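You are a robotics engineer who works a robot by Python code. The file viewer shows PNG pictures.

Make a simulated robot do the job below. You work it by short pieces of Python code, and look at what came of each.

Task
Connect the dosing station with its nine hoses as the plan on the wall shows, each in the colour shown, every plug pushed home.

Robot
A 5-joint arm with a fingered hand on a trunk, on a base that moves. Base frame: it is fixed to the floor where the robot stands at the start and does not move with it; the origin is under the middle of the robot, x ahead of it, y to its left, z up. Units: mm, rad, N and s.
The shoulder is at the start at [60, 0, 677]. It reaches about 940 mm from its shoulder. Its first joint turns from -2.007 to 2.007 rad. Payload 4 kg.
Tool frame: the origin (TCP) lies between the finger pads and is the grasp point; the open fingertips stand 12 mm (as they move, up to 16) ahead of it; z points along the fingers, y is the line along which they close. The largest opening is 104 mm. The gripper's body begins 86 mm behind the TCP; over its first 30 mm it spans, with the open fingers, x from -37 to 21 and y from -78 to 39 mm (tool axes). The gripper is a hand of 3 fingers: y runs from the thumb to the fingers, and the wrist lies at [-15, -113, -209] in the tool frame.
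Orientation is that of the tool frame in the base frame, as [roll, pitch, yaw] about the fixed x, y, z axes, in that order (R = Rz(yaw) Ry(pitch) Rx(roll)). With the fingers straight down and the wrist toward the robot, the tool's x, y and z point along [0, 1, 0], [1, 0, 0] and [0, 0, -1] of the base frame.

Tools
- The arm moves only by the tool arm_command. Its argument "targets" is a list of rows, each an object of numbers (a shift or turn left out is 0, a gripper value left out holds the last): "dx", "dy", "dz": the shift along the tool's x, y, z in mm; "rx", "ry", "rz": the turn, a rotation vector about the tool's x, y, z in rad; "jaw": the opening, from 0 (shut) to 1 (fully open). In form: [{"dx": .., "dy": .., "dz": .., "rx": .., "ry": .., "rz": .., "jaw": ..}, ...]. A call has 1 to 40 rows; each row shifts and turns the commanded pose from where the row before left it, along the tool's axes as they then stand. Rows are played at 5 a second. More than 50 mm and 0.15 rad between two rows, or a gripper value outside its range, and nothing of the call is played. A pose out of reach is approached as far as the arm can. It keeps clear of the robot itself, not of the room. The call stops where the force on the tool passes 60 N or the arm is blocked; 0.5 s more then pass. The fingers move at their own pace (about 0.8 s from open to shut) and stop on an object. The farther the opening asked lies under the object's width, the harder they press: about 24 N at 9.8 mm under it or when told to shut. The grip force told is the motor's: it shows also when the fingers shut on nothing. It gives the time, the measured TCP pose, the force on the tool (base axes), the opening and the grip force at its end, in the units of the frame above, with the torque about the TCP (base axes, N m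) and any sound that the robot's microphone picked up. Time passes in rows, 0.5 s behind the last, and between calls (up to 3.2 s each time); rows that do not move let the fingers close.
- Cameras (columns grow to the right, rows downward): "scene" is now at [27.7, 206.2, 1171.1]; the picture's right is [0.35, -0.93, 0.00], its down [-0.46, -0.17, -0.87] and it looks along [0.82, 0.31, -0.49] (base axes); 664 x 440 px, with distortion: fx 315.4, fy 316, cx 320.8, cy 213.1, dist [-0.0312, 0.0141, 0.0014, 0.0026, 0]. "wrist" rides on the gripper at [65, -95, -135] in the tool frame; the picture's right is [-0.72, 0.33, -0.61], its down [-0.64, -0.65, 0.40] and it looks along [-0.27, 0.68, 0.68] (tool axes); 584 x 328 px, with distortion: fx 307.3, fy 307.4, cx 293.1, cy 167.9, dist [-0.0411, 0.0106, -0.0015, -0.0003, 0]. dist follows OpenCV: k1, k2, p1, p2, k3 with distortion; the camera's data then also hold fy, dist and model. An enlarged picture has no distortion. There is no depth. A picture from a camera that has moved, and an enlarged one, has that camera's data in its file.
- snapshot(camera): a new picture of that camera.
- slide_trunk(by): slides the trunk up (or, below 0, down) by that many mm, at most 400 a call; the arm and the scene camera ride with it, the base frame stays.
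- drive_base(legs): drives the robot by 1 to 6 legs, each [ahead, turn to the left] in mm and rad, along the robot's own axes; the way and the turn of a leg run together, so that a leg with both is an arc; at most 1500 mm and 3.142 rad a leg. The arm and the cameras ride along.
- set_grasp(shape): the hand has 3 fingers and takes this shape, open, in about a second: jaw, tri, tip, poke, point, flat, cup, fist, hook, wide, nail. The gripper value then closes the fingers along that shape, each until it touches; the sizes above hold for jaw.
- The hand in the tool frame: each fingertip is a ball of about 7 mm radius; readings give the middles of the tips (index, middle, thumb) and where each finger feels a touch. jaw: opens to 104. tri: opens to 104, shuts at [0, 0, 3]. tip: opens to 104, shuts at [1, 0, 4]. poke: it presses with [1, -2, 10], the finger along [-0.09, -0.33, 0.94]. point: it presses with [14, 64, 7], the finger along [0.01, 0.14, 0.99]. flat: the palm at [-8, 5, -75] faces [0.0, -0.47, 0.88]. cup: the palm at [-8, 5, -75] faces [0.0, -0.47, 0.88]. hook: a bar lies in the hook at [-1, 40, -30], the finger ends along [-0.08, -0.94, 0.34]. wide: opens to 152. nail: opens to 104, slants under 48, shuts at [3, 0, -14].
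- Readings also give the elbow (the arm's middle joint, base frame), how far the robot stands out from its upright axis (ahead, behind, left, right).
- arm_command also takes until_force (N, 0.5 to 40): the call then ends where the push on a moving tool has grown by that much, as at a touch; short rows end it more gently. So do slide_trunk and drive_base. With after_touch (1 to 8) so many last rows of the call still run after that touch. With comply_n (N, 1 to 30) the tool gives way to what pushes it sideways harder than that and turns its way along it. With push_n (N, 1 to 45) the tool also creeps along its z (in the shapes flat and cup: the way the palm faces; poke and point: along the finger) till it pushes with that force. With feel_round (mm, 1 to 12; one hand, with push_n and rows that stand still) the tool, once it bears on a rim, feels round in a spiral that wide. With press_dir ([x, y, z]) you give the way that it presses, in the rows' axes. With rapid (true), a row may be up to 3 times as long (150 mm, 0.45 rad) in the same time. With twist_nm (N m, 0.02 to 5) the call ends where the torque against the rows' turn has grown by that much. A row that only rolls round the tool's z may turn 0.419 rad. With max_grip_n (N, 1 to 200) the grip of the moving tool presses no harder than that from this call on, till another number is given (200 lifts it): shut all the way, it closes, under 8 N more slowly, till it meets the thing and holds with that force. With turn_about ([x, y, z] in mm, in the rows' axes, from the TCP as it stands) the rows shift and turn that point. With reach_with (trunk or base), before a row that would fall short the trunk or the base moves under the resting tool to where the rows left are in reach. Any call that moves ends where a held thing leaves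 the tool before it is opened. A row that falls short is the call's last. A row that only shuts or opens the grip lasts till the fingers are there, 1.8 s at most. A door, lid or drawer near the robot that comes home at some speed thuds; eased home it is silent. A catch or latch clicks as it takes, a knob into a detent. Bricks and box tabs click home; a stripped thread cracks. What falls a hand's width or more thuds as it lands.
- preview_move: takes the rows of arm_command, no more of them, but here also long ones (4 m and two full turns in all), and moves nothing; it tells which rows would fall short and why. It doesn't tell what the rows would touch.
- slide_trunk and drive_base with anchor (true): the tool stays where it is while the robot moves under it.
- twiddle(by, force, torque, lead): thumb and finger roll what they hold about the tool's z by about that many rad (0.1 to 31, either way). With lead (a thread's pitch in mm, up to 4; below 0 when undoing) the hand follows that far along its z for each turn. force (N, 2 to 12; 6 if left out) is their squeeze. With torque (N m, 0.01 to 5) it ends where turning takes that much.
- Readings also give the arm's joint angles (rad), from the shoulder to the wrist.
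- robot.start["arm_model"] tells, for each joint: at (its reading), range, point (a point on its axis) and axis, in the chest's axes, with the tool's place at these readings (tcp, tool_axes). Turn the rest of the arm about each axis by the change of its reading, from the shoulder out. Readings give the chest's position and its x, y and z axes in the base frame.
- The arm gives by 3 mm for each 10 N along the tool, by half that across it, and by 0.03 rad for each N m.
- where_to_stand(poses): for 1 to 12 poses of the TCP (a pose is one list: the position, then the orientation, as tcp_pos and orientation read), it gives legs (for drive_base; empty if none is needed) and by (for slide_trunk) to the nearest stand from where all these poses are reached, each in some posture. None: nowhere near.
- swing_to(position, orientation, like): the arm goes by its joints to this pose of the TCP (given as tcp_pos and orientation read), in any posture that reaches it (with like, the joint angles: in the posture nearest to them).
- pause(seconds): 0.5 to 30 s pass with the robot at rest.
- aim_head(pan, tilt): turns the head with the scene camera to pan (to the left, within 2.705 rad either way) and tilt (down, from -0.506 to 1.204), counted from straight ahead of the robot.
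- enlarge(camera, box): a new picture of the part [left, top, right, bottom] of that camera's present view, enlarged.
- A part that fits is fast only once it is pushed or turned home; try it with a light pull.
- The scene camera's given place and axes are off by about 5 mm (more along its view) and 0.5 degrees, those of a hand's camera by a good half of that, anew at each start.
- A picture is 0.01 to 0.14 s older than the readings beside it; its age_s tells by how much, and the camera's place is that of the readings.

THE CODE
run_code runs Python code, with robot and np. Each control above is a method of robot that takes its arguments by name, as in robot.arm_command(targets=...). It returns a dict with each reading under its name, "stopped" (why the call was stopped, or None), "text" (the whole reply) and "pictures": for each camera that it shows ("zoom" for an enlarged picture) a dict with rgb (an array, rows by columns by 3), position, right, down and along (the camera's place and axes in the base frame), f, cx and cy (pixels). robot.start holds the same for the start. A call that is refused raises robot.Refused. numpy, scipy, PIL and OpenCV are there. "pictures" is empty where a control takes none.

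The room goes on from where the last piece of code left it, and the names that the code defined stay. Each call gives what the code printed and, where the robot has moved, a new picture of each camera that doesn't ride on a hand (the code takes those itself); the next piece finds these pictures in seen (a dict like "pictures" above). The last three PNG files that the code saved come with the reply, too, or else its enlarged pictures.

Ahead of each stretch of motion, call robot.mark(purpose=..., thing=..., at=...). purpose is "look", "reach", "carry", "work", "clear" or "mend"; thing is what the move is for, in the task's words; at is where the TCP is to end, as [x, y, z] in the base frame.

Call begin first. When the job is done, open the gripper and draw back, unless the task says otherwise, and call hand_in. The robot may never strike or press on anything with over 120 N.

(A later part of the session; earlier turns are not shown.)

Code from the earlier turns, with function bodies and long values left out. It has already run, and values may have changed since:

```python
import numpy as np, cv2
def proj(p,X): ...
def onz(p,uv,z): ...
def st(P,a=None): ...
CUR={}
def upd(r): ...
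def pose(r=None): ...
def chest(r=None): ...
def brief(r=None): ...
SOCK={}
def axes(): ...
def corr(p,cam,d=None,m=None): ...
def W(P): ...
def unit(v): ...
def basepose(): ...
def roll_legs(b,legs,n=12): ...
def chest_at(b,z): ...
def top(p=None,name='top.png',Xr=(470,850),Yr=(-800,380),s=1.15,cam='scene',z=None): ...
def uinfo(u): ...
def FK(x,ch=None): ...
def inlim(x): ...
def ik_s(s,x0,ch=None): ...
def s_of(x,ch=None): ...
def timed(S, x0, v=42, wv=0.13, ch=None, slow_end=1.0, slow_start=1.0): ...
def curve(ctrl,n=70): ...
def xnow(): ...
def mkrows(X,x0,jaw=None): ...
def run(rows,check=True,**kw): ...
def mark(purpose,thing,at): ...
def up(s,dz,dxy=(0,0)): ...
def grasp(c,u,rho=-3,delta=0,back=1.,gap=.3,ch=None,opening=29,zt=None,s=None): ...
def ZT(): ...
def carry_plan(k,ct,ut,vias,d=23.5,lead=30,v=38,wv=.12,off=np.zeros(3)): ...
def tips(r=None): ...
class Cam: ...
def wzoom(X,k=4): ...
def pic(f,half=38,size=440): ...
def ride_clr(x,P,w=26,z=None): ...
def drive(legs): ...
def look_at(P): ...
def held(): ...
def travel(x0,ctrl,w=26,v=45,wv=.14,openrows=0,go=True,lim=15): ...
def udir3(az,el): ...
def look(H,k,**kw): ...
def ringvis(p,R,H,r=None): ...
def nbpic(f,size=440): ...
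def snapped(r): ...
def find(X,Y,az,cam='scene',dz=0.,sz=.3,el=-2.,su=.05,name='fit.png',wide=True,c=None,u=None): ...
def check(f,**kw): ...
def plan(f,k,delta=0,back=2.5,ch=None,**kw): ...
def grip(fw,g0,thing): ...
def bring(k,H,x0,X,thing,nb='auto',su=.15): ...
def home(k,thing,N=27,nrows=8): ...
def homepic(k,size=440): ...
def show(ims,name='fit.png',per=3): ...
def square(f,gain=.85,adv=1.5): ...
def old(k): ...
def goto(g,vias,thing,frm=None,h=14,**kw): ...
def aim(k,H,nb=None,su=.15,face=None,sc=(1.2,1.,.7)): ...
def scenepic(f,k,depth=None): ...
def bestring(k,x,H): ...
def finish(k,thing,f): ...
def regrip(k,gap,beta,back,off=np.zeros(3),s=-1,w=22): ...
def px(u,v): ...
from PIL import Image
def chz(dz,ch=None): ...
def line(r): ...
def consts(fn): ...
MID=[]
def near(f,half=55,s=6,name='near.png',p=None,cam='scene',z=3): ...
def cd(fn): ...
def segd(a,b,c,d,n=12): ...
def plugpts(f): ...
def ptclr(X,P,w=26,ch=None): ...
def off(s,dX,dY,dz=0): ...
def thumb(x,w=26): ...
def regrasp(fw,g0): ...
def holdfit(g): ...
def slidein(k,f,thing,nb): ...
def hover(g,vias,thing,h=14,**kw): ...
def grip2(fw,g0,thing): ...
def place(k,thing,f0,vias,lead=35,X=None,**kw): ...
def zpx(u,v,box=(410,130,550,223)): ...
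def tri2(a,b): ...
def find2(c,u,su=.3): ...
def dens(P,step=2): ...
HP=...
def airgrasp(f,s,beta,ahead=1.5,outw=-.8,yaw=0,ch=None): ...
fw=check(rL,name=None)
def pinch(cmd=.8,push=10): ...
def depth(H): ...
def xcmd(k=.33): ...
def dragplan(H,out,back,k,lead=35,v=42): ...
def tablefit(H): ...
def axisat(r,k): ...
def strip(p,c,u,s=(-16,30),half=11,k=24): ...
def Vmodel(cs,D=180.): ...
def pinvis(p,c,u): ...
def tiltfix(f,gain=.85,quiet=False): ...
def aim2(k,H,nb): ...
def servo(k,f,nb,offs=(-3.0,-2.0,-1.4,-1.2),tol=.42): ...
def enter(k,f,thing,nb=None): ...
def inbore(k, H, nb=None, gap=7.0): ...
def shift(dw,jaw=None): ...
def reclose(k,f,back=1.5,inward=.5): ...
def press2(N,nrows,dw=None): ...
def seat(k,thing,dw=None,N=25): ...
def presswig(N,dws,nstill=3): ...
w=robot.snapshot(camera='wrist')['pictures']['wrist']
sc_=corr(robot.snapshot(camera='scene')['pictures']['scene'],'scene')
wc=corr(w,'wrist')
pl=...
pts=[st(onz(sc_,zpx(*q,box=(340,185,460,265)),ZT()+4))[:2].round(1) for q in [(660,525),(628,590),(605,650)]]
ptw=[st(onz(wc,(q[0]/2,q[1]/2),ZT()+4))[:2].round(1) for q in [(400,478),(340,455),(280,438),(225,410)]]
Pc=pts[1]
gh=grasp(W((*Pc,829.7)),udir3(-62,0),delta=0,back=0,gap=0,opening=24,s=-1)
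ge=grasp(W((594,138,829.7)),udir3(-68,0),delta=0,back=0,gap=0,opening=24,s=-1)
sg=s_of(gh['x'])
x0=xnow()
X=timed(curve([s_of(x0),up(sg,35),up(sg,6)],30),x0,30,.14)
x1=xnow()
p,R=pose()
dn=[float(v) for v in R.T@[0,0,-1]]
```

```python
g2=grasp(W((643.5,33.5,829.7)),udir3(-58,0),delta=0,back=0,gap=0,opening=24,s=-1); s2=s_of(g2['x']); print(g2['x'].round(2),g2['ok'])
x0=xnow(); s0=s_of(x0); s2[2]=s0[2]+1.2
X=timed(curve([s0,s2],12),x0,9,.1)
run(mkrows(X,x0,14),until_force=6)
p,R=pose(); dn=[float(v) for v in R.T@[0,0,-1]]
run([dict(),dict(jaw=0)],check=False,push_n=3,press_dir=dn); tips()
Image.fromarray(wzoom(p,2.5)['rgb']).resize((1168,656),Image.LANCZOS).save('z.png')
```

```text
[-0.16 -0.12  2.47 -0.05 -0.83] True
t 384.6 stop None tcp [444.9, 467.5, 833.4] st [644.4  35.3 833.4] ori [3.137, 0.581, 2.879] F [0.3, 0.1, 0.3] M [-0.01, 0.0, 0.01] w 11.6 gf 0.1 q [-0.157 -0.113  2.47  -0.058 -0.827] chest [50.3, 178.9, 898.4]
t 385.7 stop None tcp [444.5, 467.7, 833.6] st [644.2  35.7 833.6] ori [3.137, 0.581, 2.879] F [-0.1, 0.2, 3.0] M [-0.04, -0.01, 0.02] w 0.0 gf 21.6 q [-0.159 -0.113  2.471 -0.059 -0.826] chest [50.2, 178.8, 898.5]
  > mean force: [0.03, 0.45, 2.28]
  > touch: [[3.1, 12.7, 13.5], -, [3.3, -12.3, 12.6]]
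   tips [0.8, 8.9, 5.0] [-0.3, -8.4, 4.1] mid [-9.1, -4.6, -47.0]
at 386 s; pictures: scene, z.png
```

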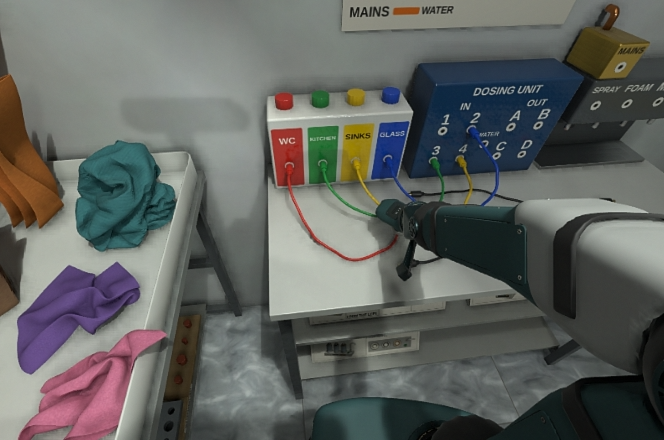

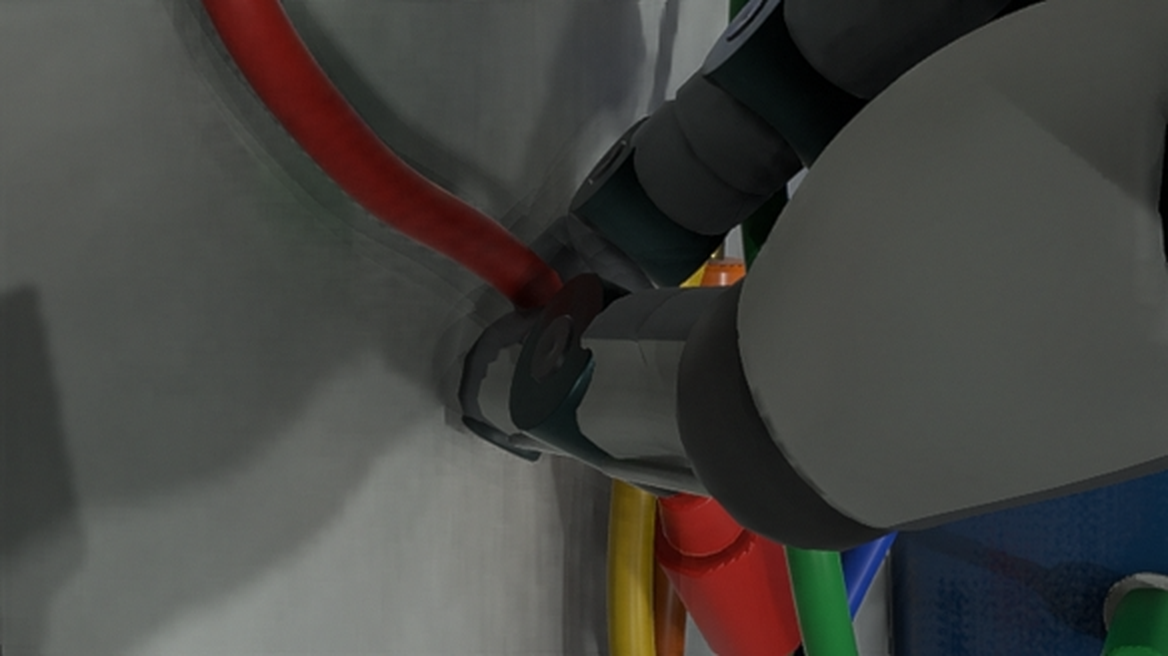

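```python
x0=xnow(); s0=s_of(x0)
g3=grasp(W((620,62,829.7)),udir3(-62,0),delta=0,back=0,gap=0,opening=24,s=-1); s3=s_of(g3['x']); s3[2]=s0[2]+.3
X=timed(curve([s0,s3],12),x0,12,.1)
run(mkrows(X,x0),check=False); tips()
Image.fromarray(wzoom(W((645,30,830)),2)['rgb']).resize((1168,656),Image.LANCZOS).save('z.png')
```

```text
t 387.8 stop None tcp [408.3, 470.4, 833.3] st [619.7  62.5 833.3] ori [-3.139, 0.443, 2.821] F [1.3, -1.2, 3.9] M [-0.01, -0.05, -0.01] w 0.0 gf 24.1 q [-0.206 -0.173  2.478  0.075 -0.668] chest [50.3, 178.8, 898.4]
  > touch: [-, -, [4.9, -12.1, 12.2]]
   tips [2.9, 5.0, 4.1] [0.7, -8.0, 4.0] mid [-9.3, -3.1, -58.5]
at 388 s; pictures: scene, z.png
```

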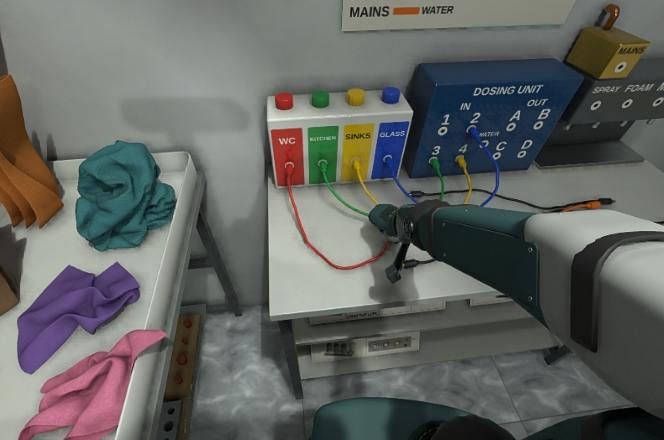

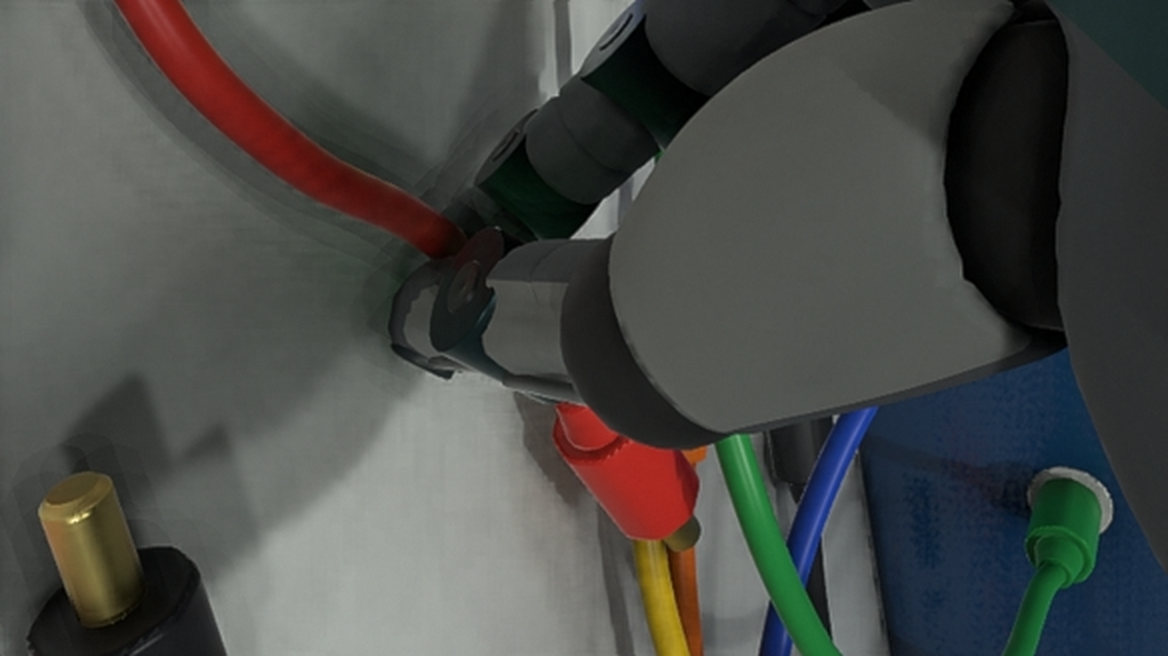

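```python
ims=[]
for dz in (2,6,10):
    p_=corr(wzoom(W((645,30,830)),2),'wrist'); c=onz(p_,(627/2,478/2),829.7+dz)
    f=find(*st(c)[:2],-50,cam='wrist',dz=dz,sz=3,el=10,su=.2,name=None); ims.append(f['im'])
show(ims)
```

```text
plug [654.8   6.6 831.7] az -50.0 el 10.0 [0] 0.0 shift [0. 0. 0.]
plug [647.7  11.4 835.7] az -50.0 el 10.0 [0] 0.0 shift [0. 0. 0.]
plug [640.5  16.1 839.7] az -50.0 el 10.0 [0] 0.0 shift [0. 0. 0.]
at 388 s; pictures: fit.png
```

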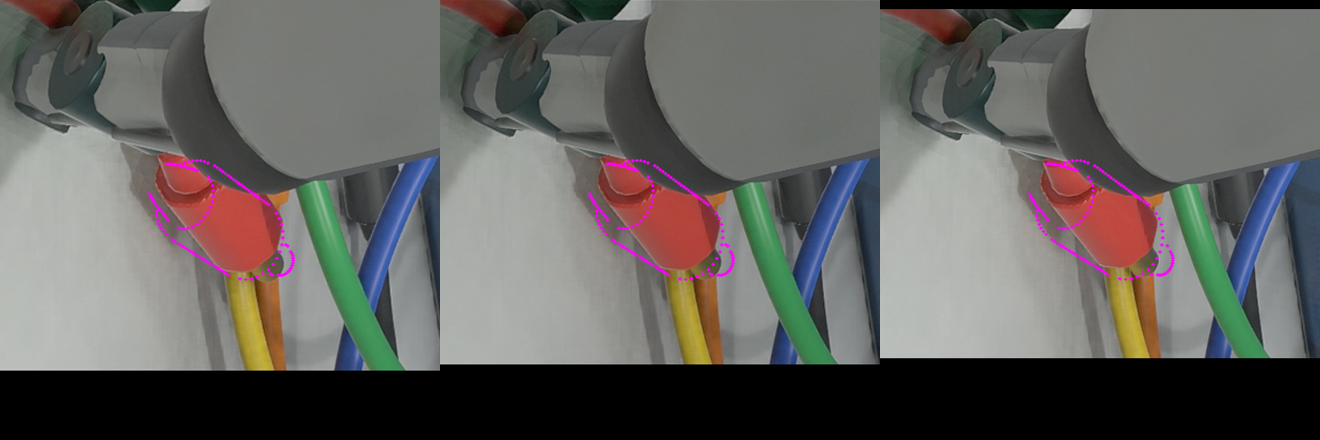

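```python
x0=xnow(); s0=s_of(x0)
g3=grasp(W((602,94,829.7)),udir3(-62,0),delta=0,back=0,gap=0,opening=24,s=-1); s3=s_of(g3['x']); s3[2]=s0[2]-.2; print(g3['x'].round(2))
X=timed(curve([s0,s3],12),x0,12,.1)
run(mkrows(X,x0),check=False); tips()
Image.fromarray(wzoom(W((630,50,830)),2)['rgb']).resize((1168,656),Image.LANCZOS).save('z.png')
```

```text
[-0.28 -0.22  2.5   0.13 -0.56]
t 389.7 stop None tcp [373.0, 482.1, 834.3] st [602.1  95.2 834.3] ori [-3.141, 0.364, 2.815] F [1.9, -1.0, 5.1] M [-0.1, 0.0, 0.03] w 0.0 gf 23.9 q [-0.279 -0.218  2.503  0.131 -0.562] chest [50.3, 178.7, 898.4]
  > touch: [-, -, [4.1, -12.6, 13.0]]
   tips [2.9, 5.0, 4.1] [0.7, -8.0, 4.0] mid [-9.3, -3.1, -58.5]
at 390 s; pictures: scene, z.png
```

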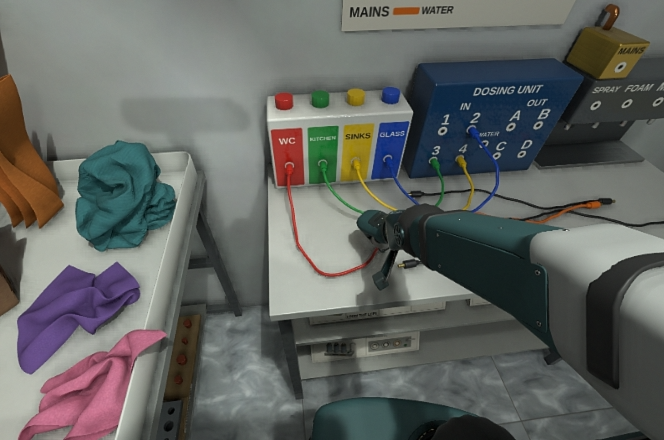

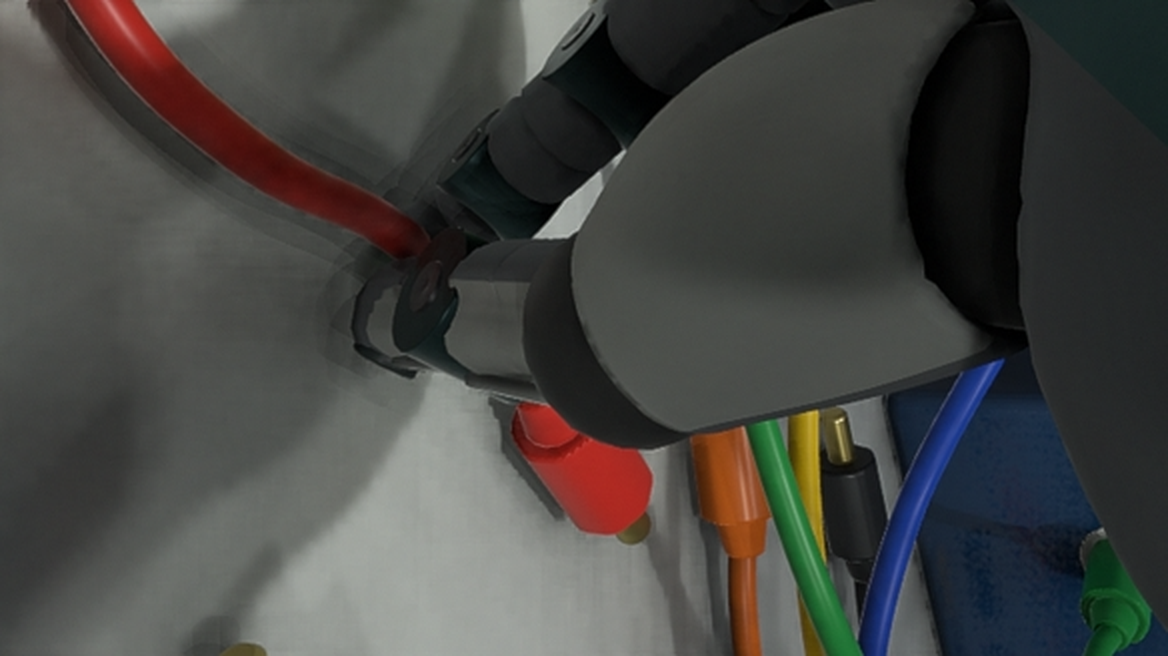

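```python
p_=corr(wzoom(W((630,50,830)),2),'wrist'); c=onz(p_,(585/2,478/2),829.7); t_=onz(p_,(636/2,531/2),829.7); print(st(c).round(1),uinfo(unit(t_-c)))
az0=float(np.degrees(np.arctan2(*(np.array(axes())@(t_-c))[[1,0]])))
fe=dict(c=c,u=udir3(az0,-2)); g=plan(fe,'1',5,back=-1)
sg=s_of(g['x']); x0=xnow(); s0=s_of(x0)
X=timed(curve([s0,up(s0,16),up(sg,24),up(sg,15)],30),x0,25,.14); print(all(inlim(x) for x in X),ptclr(X,plugpts(fe),27),np.round(X[:,1].min(),2))
assert all(inlim(x) for x in X)
mark('reach','red hose plug',sg[:3]); run([dict(jaw=27/104)]+mkrows(X,x0,27))
fw=find(*st(c)[:2],az0,cam='wrist',su=.03,name=None); show([fw['im']])
```

```text
[628.4  45.  829.7] az -56.0 el 0.0
grasp [-0.193 -0.175  2.584 -0.193 -0.969] s -1.0 beta 43.2 False {'table': (0.3, 'ttip', 0)} | home [-0.01   0.233  1.627  0.687 -2.351] True roll 54.0 {'unit': (-2.4, 'ttip', 0)}
False (8.2, 'ttip', 6) -0.25
Traceback (most recent call last):
  File "code170", line 6, in <module>
    assert all(inlim(x) for x in X)
           ~~~^^^^^^^^^^^^^^^^^^^^^
AssertionError
at 390 s; pictures: 723_zoom.png
```

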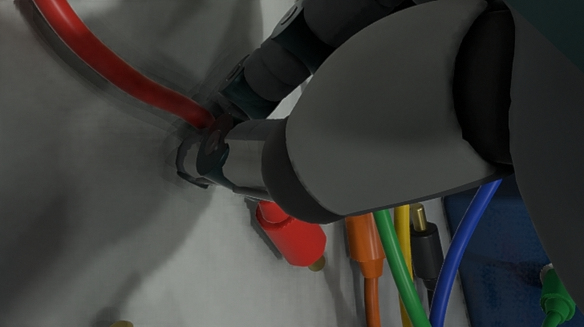

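```python
g=plan(fe,'1',-2,back=-1)
sg=s_of(g['x']); x0=xnow(); s0=s_of(x0)
X=timed(curve([s0,up(s0,16),up(sg,24),up(sg,15)],30),x0,25,.14); print(all(inlim(x) for x in X),ptclr(X,plugpts(fe),27),np.round(X[:,1].min(),2))
assert all(inlim(x) for x in X)
mark('reach','red hose plug',sg[:3]); run([dict(jaw=27/104)]+mkrows(X,x0,27))
fw=find(*st(c)[:2],az0,cam='wrist',su=.03,name=None); show([fw['im']])
```

```text
grasp [-0.179 -0.16   2.502 -0.025 -0.801] s -1.0 beta 33.8 True {'table': (0.2, 'ttip', 0)} | home [-0.013  0.312  1.466  0.892 -2.199] True roll 49.0 {'unit': (-2.4, 'ttip', 0)}
True (8.2, 'ttip', 6) -0.24
t 392.8 stop None tcp [425.4, 465.4, 846.1] st [628.8  47.1 846.1] ori [-3.14, 0.55, 2.882] F [-1.0, 1.0, -0.5] M [0.02, -0.02, 0.01] w 27.9 gf 0.0 q [-0.18  -0.188  2.482  0.028 -0.796] chest [50.3, 178.9, 898.4]
plug [627.3  38.1 829.7] az -47.9 el -2.0 [7] 0.07 shift [-1.1 -6.9  0. ]
at 393 s; pictures: scene, fit.png
```

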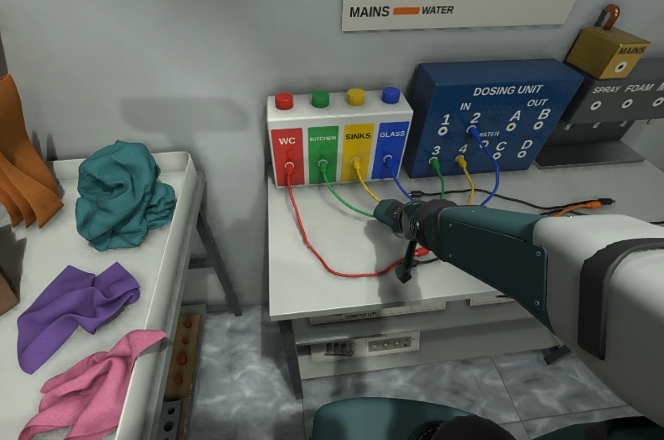

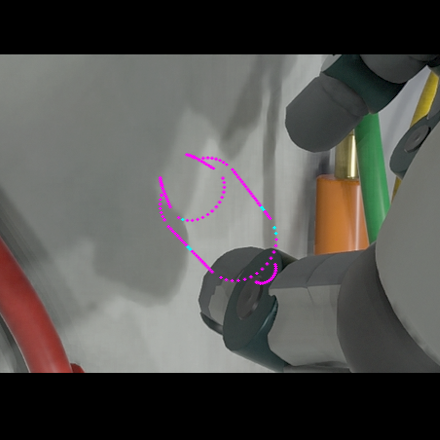

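```python
z=robot.enlarge(camera='scene',box=[370,220,470,286])['pictures']['zoom']; Image.fromarray(np.clip(255*(z['rgb']/255.)**.75,0,255).astype(np.uint8)).resize((1328,880),Image.LANCZOS).save('z.png')
w=robot.snapshot(camera='wrist')['pictures']['wrist']; Image.fromarray(np.clip(255*(w['rgb']/255.)**.75,0,255).astype(np.uint8)).resize((1168,656),Image.LANCZOS).save('w.png')
top(Xr=(480,760),Yr=(-200,340),s=2.0); print(px(422,252))
```

```text
[577.397   8.699 829.676]
at 394 s; pictures: z.png, w.png, top.png
```

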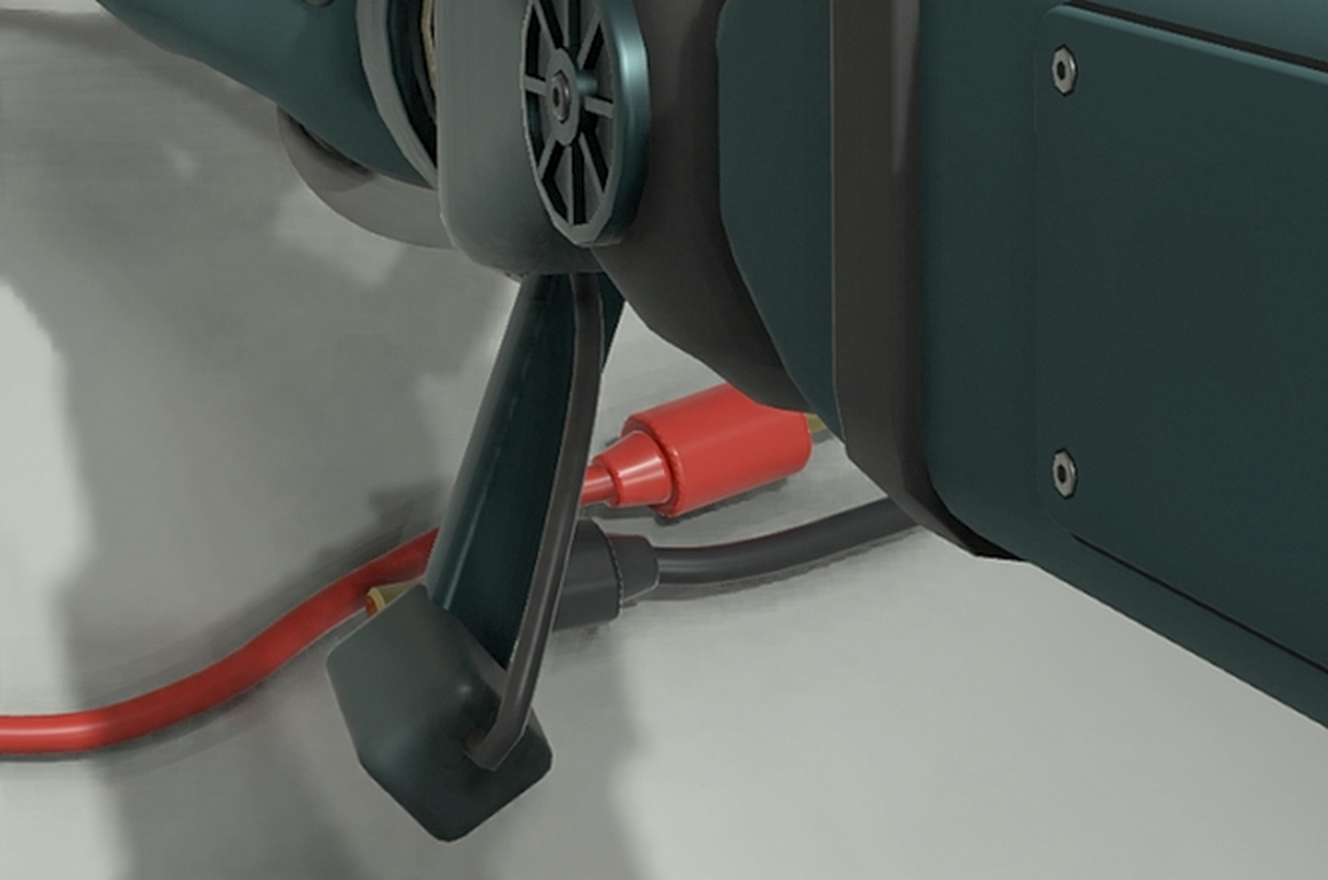

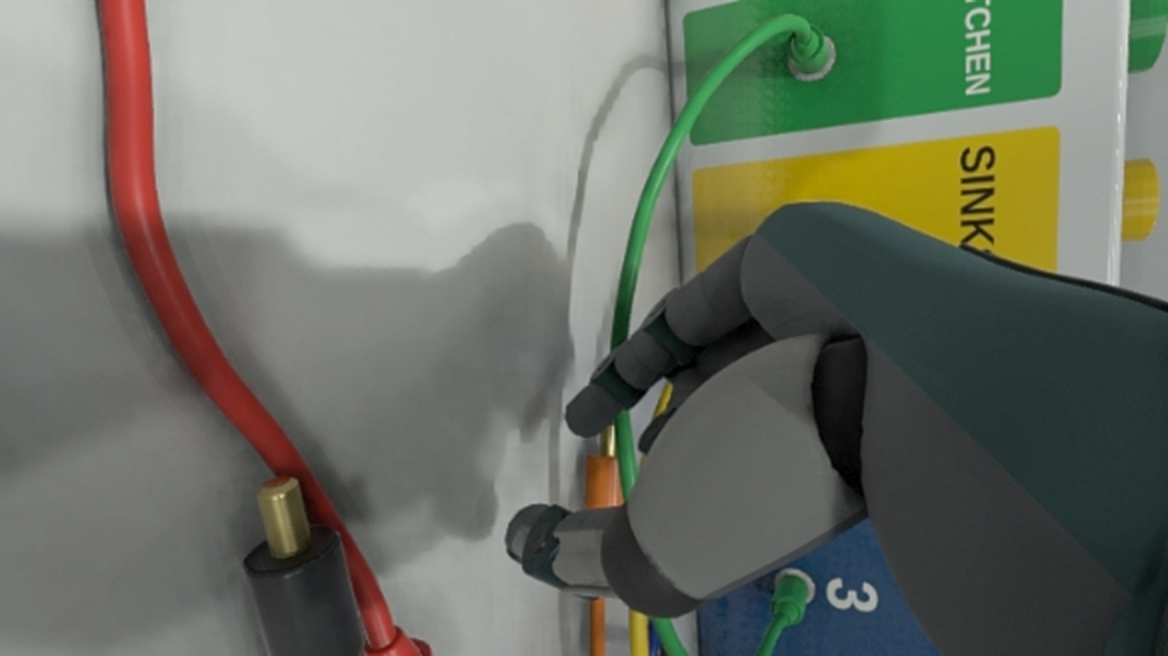

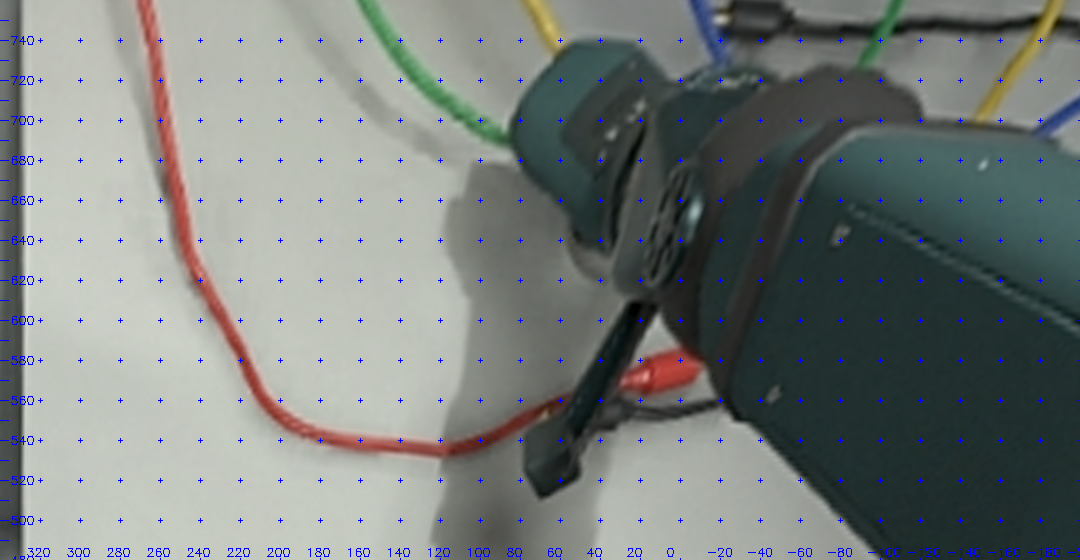

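```python
rR=find(575,2,-77,su=.03,name=None); show([rR['im'],cv2.resize(near(rR),(440,440))])
legs=[[0,-1.05],[-140,0]]; P=roll_legs(basepose(),np.array(legs),8); ch2=chest_at(P[-1],chest()[0][2]); print(np.round(P[-1],2))
fe=dict(c=rR['c']+W((9,2,0)),u=udir3(-73,-2))
for d in (0,4): g=plan(fe,'1',d,back=-1,ch=ch2)
x0=xnow(); s0=s_of(x0); sv=np.r_[W((610,150,895)),2.42,-0.85]
X=timed(curve([s0,up(s0,35),sv],30),x0,40,.14); print(X[-1].round(2),all(inlim(x) for x in X),ride_clr(X[-1],P),min(ptclr(X[-1],np.vstack(list(HP.values())),26,chest_at(b,898))[0] for b in P),st(FK(X[-1],ch2)[0]).round())
```

```text
plug [574.8   6.2 829.7] az -74.0 el -2.0 [99] 0.67 shift [-0.2  4.2  0. ]
[119.3  229.91  -1.28]
grasp [-0.962  0.021  2.314 -0.023 -0.809] s -1.0 beta 34.2 True {'table': (0.2, 'ttip', 0)} | home [-0.961  0.656  0.95   1.042 -2.319] True roll 52.0 {'unit': (-2.4, 'ttip', 0)}
grasp [-0.969  0.012  2.36  -0.114 -0.904] s -1.0 beta 39.4 True {'table': (0.3, 'ttip', 0)} | home [-0.96   0.587  1.095  0.896 -2.406] True roll 56.0 {'unit': (-2.4, 'ttip', 0)}
[-0.44 -0.28  2.36  0.34 -0.85] True {} 75.9 [ 391. -134.  895.]
at 394 s; pictures: fit.png
```

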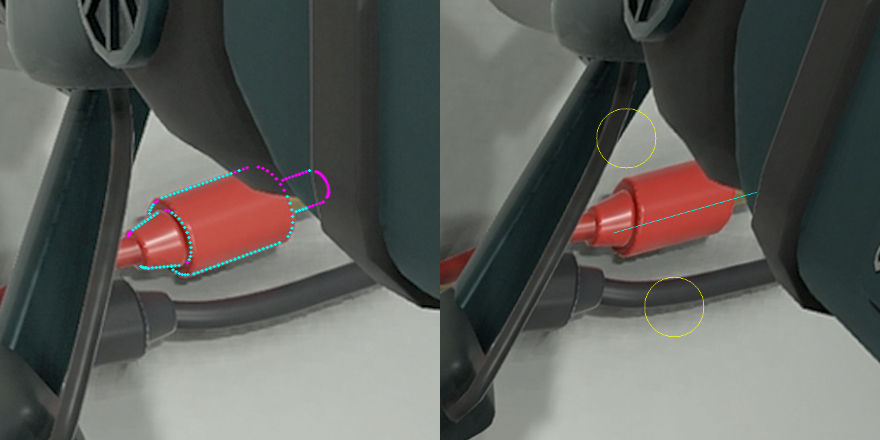

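```python
legs=[[0,-1.0],[-128,0]]; P=roll_legs(basepose(),np.array(legs),8); ch2=chest_at(P[-1],chest()[0][2])
mark('mend','red hose plug',FK(X[-1],ch2)[0]); run(mkrows(X,x0)); drive(legs)
upd(robot.aim_head(**look_at(W([700,-20,880]))))
rR=find(574.8,6.2,-74,su=.03,name=None); show([rR['im'],cv2.resize(near(rR),(440,440))])
top(Xr=(480,850),Yr=(-400,340),s=1.6)
```

```text
t 395.8 stop None tcp [341.4, 527.4, 895.9] st [610.1 149.8 895.9] ori [-3.021, 0.518, -3.041] F [0.2, -0.9, -0.8] M [-0.01, 0.01, 0.02] w 27.9 gf 0.0 q [-0.442 -0.29   2.368  0.344 -0.85 ] chest [50.3, 178.9, 898.4]
t 399.8 stop None tcp [385.3, 179.6, 894.8] st [ 403.6 -133.4  894.8] ori [-3.023, 0.517, 2.236] F [-0.2, -0.3, 0.1] M [-0.02, 0.03, 0.02] w 28.0 gf 0.1 q [-0.443 -0.29   2.368  0.342 -0.848] chest [-64.3, 239.8, 898.7]
base [118. 219.] -71.0 J1 [137. 162.]
plug [573.6   6.  829.7] az -76.1 el 0.8 [139] 0.95 shift [-1.2 -0.2  0. ]
at 401 s; pictures: scene, fit.png, top.png
```

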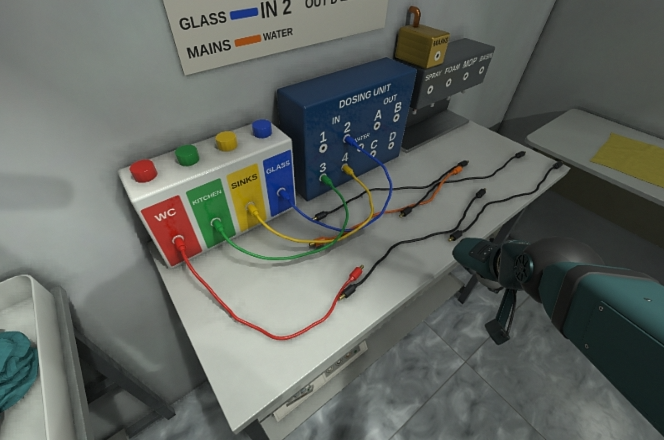

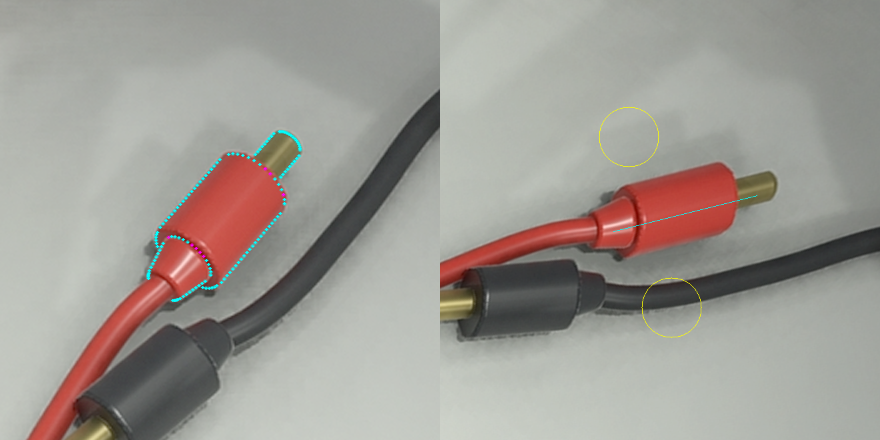

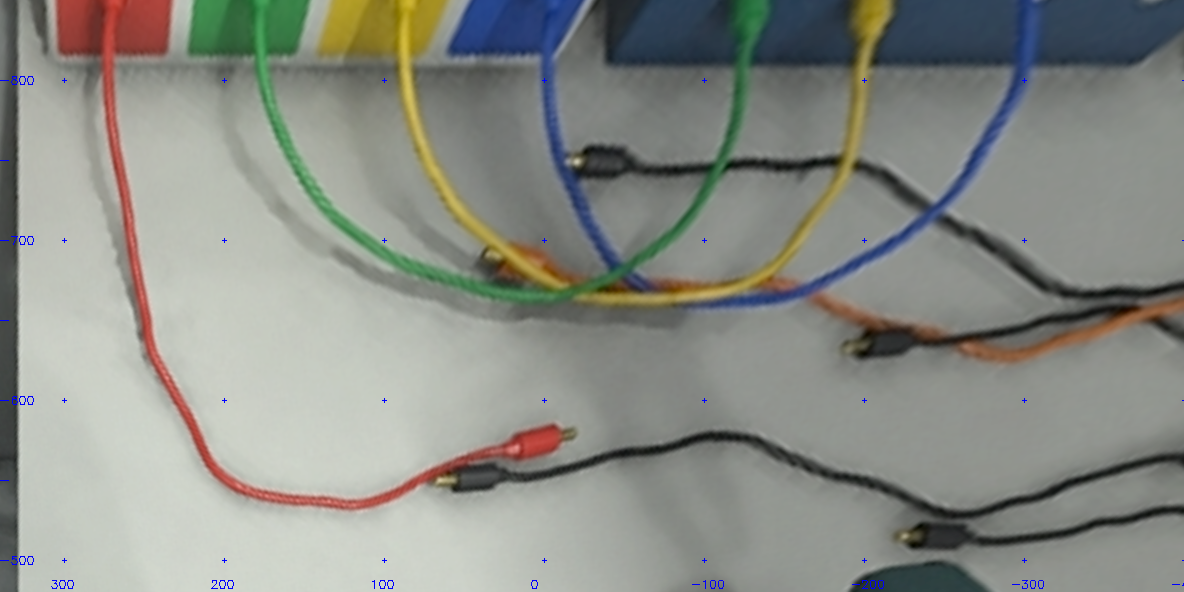

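```python
NOW={}
for k,(X_,Y_,az) in dict(k1L=(750,-42,85),k1R=(689,-509,-96),oR=(680,-453,-78),k2L=(635,-217,95),k2R=(597,-675,-92),k3L=(551,38,88),k3R=(564,-406,-88),k4L=(514,-246,88),k4R=(503,-716,-90)).items():
    print(k,end=' '); NOW[k]=find(X_,Y_,az,su=.03,name=None)
nl=np.cross([0,0,1],rR['u']); nl=unit(nl*np.sign(st(rR['c']+nl)[0]-st(rR['c'])[0]))
fe=dict(c=rR['c']+14*nl,u=udir3(-74,-2)); g=plan(fe,'1',4,back=-1); sg=s_of(g['x'])
lat=lambda s,d,dz: np.r_[s[:3]+d*nl+[0,0,dz],s[3:]]
x0=xnow(); s0=s_of(x0)
ctrl=[s0,np.r_[W((520,-30,895)),s0[3:]+.8*(sg-s0)[3:]],lat(sg,-14,45),lat(sg,-11,13)]
X=travel(x0,ctrl,go=False); print(ptclr(X,plugpts(rR)),ptclr(X,plugpts(NOW['k3L'])))
Xn=timed(curve([lat(sg,-11,13),lat(sg,-6,6),lat(sg,0,2),lat(sg,0,-2)],20),X[-1],6,.1); print(ptclr(Xn,plugpts(NOW['k3L'])))
assert all(inlim(x) for x in X)
mark('reach','red hose plug',sg[:3]); travel(x0,ctrl)
run(mkrows(Xn,X[-1]),until_force=4)
fw=find(*st(fe['c'])[:2],-73,cam='wrist',su=.03,name=None); show([fw['im'],cv2.resize(near(fw),(440,440))])
```

```text
k1L plug [748.7 -34.5 829.7] az 85.6 el -1.9 [103] 0.72 shift [-1.3  7.5  0. ]
k1R plug [ 691.7 -505.9  829.7] az -95.2 el -0.5 [22] 0.16 shift [ 2.7  3.1 -0. ]
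oR plug [ 677.6 -444.4  829.7] az -85.9 el 0.3 [50] 0.36 shift [-2.4  8.6 -0. ]
k2L plug [ 636.4 -212.7  829.7] az 94.7 el -2.0 [129] 0.93 shift [1.4 4.3 0. ]
k2R plug [ 597.8 -674.7  829.7] az -94.7 el -0.4 [119] 0.88 shift [0.8 0.3 0. ]
k3L plug [551.8  44.  829.7] az 94.8 el -0.8 [134] 0.93 shift [ 0.8  6.  -0. ]
k3R plug [ 565.2 -413.2  829.7] az -84.0 el 1.6 [79] 0.57 shift [ 1.2 -7.2 -0. ]
k4L plug [ 515.  -245.6  829.7] az 87.9 el -1.6 [120] 0.87 shift [ 1.   0.4 -0. ]
k4R plug [ 504.2 -714.4  829.7] az -91.8 el 0.1 [116] 0.87 shift [1.2 1.6 0. ]
grasp [-0.949  0.013  2.336 -0.056 -0.844] s -1.0 beta 36.1 True {'table': (0.3, 'ttip', 0)} | home [-0.933  0.614  1.029  0.982 -2.333] True roll 53.0 {'unit': (-2.4, 'ttip', 0)}
rows 10 lim True {'table': (13.3, 'ttip', 9)}
(4.1, 'ttip', 9) (18.0, 'ttip', 9)
(10.8, 'tprox', 6)
rows 10 lim True {'table': (13.3, 'ttip', 9)}
t 403.5 stop None tcp [416.6, 399.1, 846.1] st [576.9   4.9 846.1] ori [3.139, 0.595, 2.656] F [0.6, 0.1, -0.9] M [-0.01, -0.01, 0.01] w 27.0 gf 0.0 q [-0.932 -0.037  2.347 -0.019 -0.841] chest [-63.9, 239.6, 898.7]
t 405.4 stop None tcp [420.7, 408.2, 830.8] st [586.1   8.7 830.8] ori [3.137, 0.598, 2.672] F [0.4, 0.8, 2.9] M [0.02, -0.04, 0.0] w 27.4 gf 0.0 q [-0.946  0.016  2.342 -0.068 -0.843] chest [-64.0, 239.6, 898.8]
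  > touch: [[2.8, 23.1, 12.2], -, [2.7, -23.6, 12.5]]
plug [581.9   8.  829.7] az -69.1 el 1.0 [84] 0.94 shift [-5.3 -1.4 -0. ]
at 405 s; pictures: scene, fit.png
```

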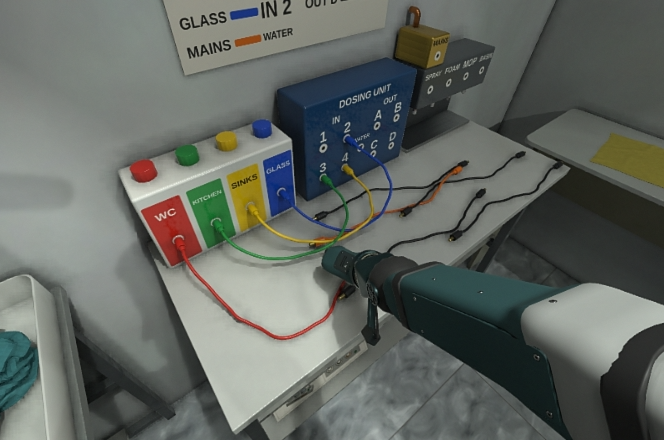

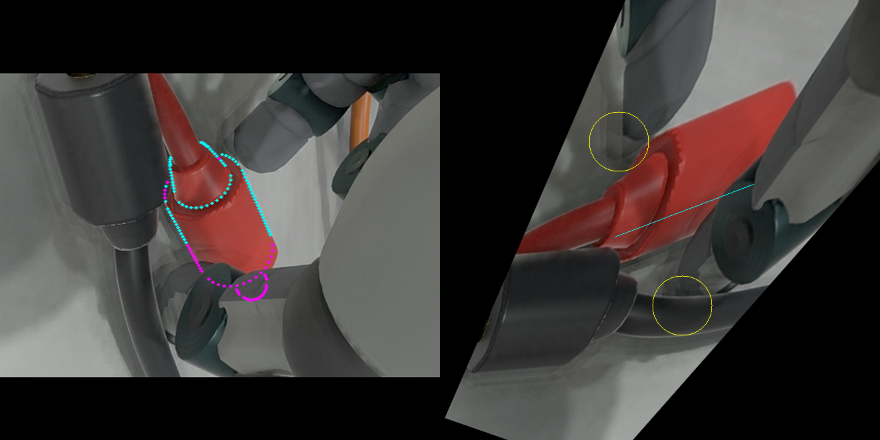

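```python
def pinch(cmd=.8,push=9):
    p,R=pose(); dn=[float(v) for v in R.T@[0,0,-1]]
    r=run([dict(),dict(),dict(jaw=cmd/104),dict()],check=False,push_n=push,press_dir=dn,max_grip_n=200)
    if r['gripper_force']<15: upd(robot.pause(seconds=.5)); brief()
    tips(); return r
def lifttest(f0,h=12):
    x0=xnow(); s0=s_of(x0); run(mkrows([ik_s(up(s0,3),x0),ik_s(up(s0,h),x0)],xcmd()),check=False)
    if not held(): print('NOT HELD'); return f0,9
    H=aim0(f0); ut=H['ut']; n=unit(np.cross(ut,[0,1,0])); n*=np.sign(n[2]); t=CUR['touch']; T_=np.array(CUR['fingertips'])
    m=float(np.mean([(np.array(t[i])-T_[i])@n for i in (0,2)])); depth(H); H['im']=pic(H); return H,m
def aim0(H):
    f=look(H,None,sc=(1.2,1,.5),su=.06)
    if H['ut'][0]>0:
        c2,cs,q1,q2=tiltfix(f); c2-=.005
        if q1>.12 and q2>.06 and abs(c2-cs)<.09:
            v=unit(f['c']-f['pics'][0]['position']); a=unit(f['u']-(f['u']@v)*v); f['u']=a*np.sqrt(1-c2*c2)+c2*v; f['ut']=f['pose'][1].T@f['u']
    return f
pinch(); p,R=fw['pose']; H=dict(ct=R.T@(fw['c']-p)*[1,0,1]+[0,-.6,0],ut=R.T@fw['u'])
f0=tablefit(H); mark('carry','red hose plug',SOCK['1']-33*axes()[0]); H1,m=lifttest(f0); show([f0['im'],H1['im']])
```

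```text
t 406.7 stop None tcp [421.3, 410.5, 832.4] st [588.1   9.9 832.4] ori [3.126, 0.603, 2.665] F [2.1, 2.4, 9.9] M [0.17, -0.16, 0.01] w 7.7 gf 24.0 q [-0.949  0.017  2.342 -0.079 -0.841] chest [-64.2, 239.6, 898.8]
  > mean force: [-0.37, 1.78, 8.14]
  > touch: [[2.1, 15.2, 11.5], -, [-0.1, -7.2, 2.8]]
   tips [-0.3, 14.5, 5.3] [-0.9, -12.9, 3.1] mid [-9.6, -2.8, -47.8]
plug [590.   10.5 829.8] az -60.4 el 3.6 [73] 0.82 shift [ 3.  -1.   0.1]
   raw [2.5 2.5 1.5] ct [ 3.7  0.7 -1.1] beta 30.5 yaw 9.9 ahead 4.9 outward -2.15
t 408.0 stop None tcp [420.2, 409.2, 843.4] st [586.4   9.8 843.4] ori [3.14, 0.597, 2.672] F [0.7, 0.1, -0.1] M [-0.02, 0.0, -0.03] w 9.0 gf 10.8 q [-0.946 -0.01   2.325 -0.023 -0.846] chest [-63.8, 239.6, 898.7]
  > touch: [[0.4, 8.6, 4.8], -, [-0.5, -7.2, 2.9]]
in hand [ 3.97 -0.45 -0.94] beta 29.8 yaw 6.9 az -63.3 el 4.5 inl [90] 1.00
   m [0.3 0.4] axis-tp -2.0 gf 10.8
at 408 s; pictures: scene, fit.png
```

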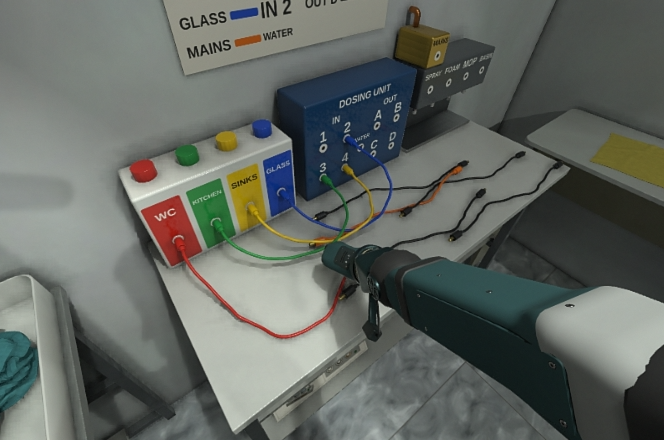

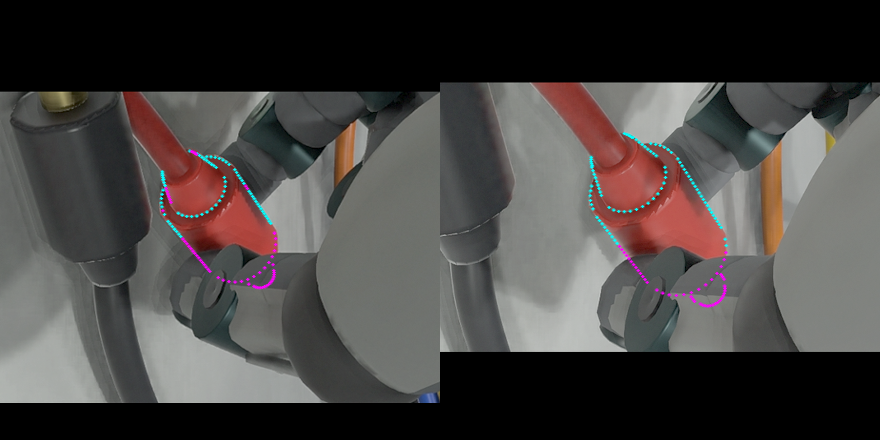

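```python
TY=[]
def center(f):
    if not held(): return f
    t=CUR['touch']; TY.append((t[0][1]+t[2][1])/2); y0=np.mean(TY[-3:])-.3
    ct,ut=f['ct'],f['ut']; v=unit(ct-np.array([65,-95,-135.])); n=unit(np.cross(ut,[0,1,0])); n*=np.sign(n[2]); tp=np.array([.4,0,3.4])
    pin=ct+ut*((tp-ct)@ut)
    A_=np.array([v[1]/.5,v@n/.6]); b=np.array([(y0-pin[1])/.5,(-.45-(ct-tp)@n)/.6]); d=float(A_@b/(A_@A_+1/1.2**2))
    p,R=f['pose']; f['ct']=ct+d*v; f['c']=p+R@f['ct']; f['slid']=d
    if 'ring' in f: f['err']=st(f['c']+25.2*f['u']-f['ring']['X'])
    return f
def aim2(k,H,nb):
    f=aim(k,H,nb,sc=(1.2,1,.7),su=.1)
    if H['ut'][0]>0:
        c2,cs,q1,q2=tiltfix(f); c2-=.005
        if q1>.12 and q2>.06 and abs(c2-cs)<.09:
            v=unit(f['c']-f['pics'][0]['position']); a=unit(f['u']-(f['u']@v)*v); f['u']=a*np.sqrt(1-c2*c2)+c2*v; f['ut']=f['pose'][1].T@f['u']
    center(f)
    if held():
        t=CUR['touch']; T_=np.array(CUR['fingertips']); n=unit(np.cross(f['ut'],[0,1,0])); n*=np.sign(n[2])
        print('   ->',uinfo(f['u']),'slid %.1f'%f['slid'],'tip-ring',f['err'].round(1),'m %.1f'%np.mean([(np.array(t[i])-T_[i])@n for i in (0,2)]))
    return f
def insert(k,thing,H,vias,lead=35,X=None,nb='auto',d=19.5,go=True):
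    del MID[:]
    if X is None: x0,X=carry_plan(k,H['ct'],H['ut'],vias,d=d,lead=lead,v=44,wv=.145)
    else: x0,X=X
    nb=bestring(k,X[-1],H) if nb=='auto' else nb; rows=mkrows(X,x0); assert all(inlim(x) for x in X)
    for i in range(0,len(rows),40): assert i or 'every row' in robot.preview_move(targets=rows[:40])['text']
    mark('carry',thing,FK(X[-1])[0]); r=run(rows,check=False)
    f=aim2(k,H,nb); MID.append(f); f['nbk']=nb
    if r['stopped'] or not held() or f['frac']<.65 or (nb and f['ring']['n']<30) or abs(f['err'][0]+d-13.4)>4.5 or np.hypot(*f['err'][1:])>9: print('NOT INSERTING'); return f,nb,False
    mark('work',thing,SOCK[k]-14*axes()[0]); f=servo(k,f,nb)
    if not held() or f['frac']<.65 or np.hypot(*f['err'][1:])>1.0: print('STOP BEFORE THE BORE'); return f,nb,False
    f=enter(k,f,thing,nb); MID.append(f)
    return f,nb,bool(held() and f['err'][0]>2.6 and f['frac']>.7)
del TY[:]; H1=center(H1); H1=center(H1); print(H1['ct'].round(2))
f,nb,ok=insert('1','red hose plug',H1,[((595,5,880),.04),((640,-30,950),.45),((705,-75,972),.88)])
show([pic(q) for q in (MID[0],MID[-1])]+[scenepic(f,'1')]); print(ok)
```

```text
[3.49 0.29 0.11]
rows 14 lim True path {'table': (17.6, 'ttip', 0), 'unit': (18.7, 'tip', 13)} pin gap 6.3 home {'unit': (-0.8, 'tip', 0)} roll 48.0 q [-0.933  0.645  0.968  1.018 -2.147]
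visible {'WATER': (np.float64(1.0), 266, 0.62), 'C': (np.float64(1.0), 318, 0.52), 'D': (np.float64(0.39), 363, 0.46)}
t 411.6 stop None tcp [633.0, 474.3, 965.9] st [786.  -88.8 965.9] ori [-2.194, 0.422, -2.053] F [-0.4, 0.6, -0.2] M [-0.02, -0.02, -0.04] w 9.8 gf 10.2 q [-0.925  0.571  1.091  0.967 -2.152] chest [-63.9, 239.6, 898.7]
  > touch: [[-0.2, 8.7, 3.9], -, [-3.0, -6.4, 2.2]]
in hand [ 2.74  1.7  -0.48] beta 35.0 yaw 4.9 az -5.4 el -1.7 inl [39] 0.41
   ring WATER [0.4 1.  1.3] 73 90 tip-ring [-4.1 -2.4 -0.7]
   -> az -5.4 el -1.7 slid -0.7 tip-ring [-4.6 -2.4 -0.2] m -0.1
NOT INSERTING
False
at 414 s; pictures: scene, fit.png
```

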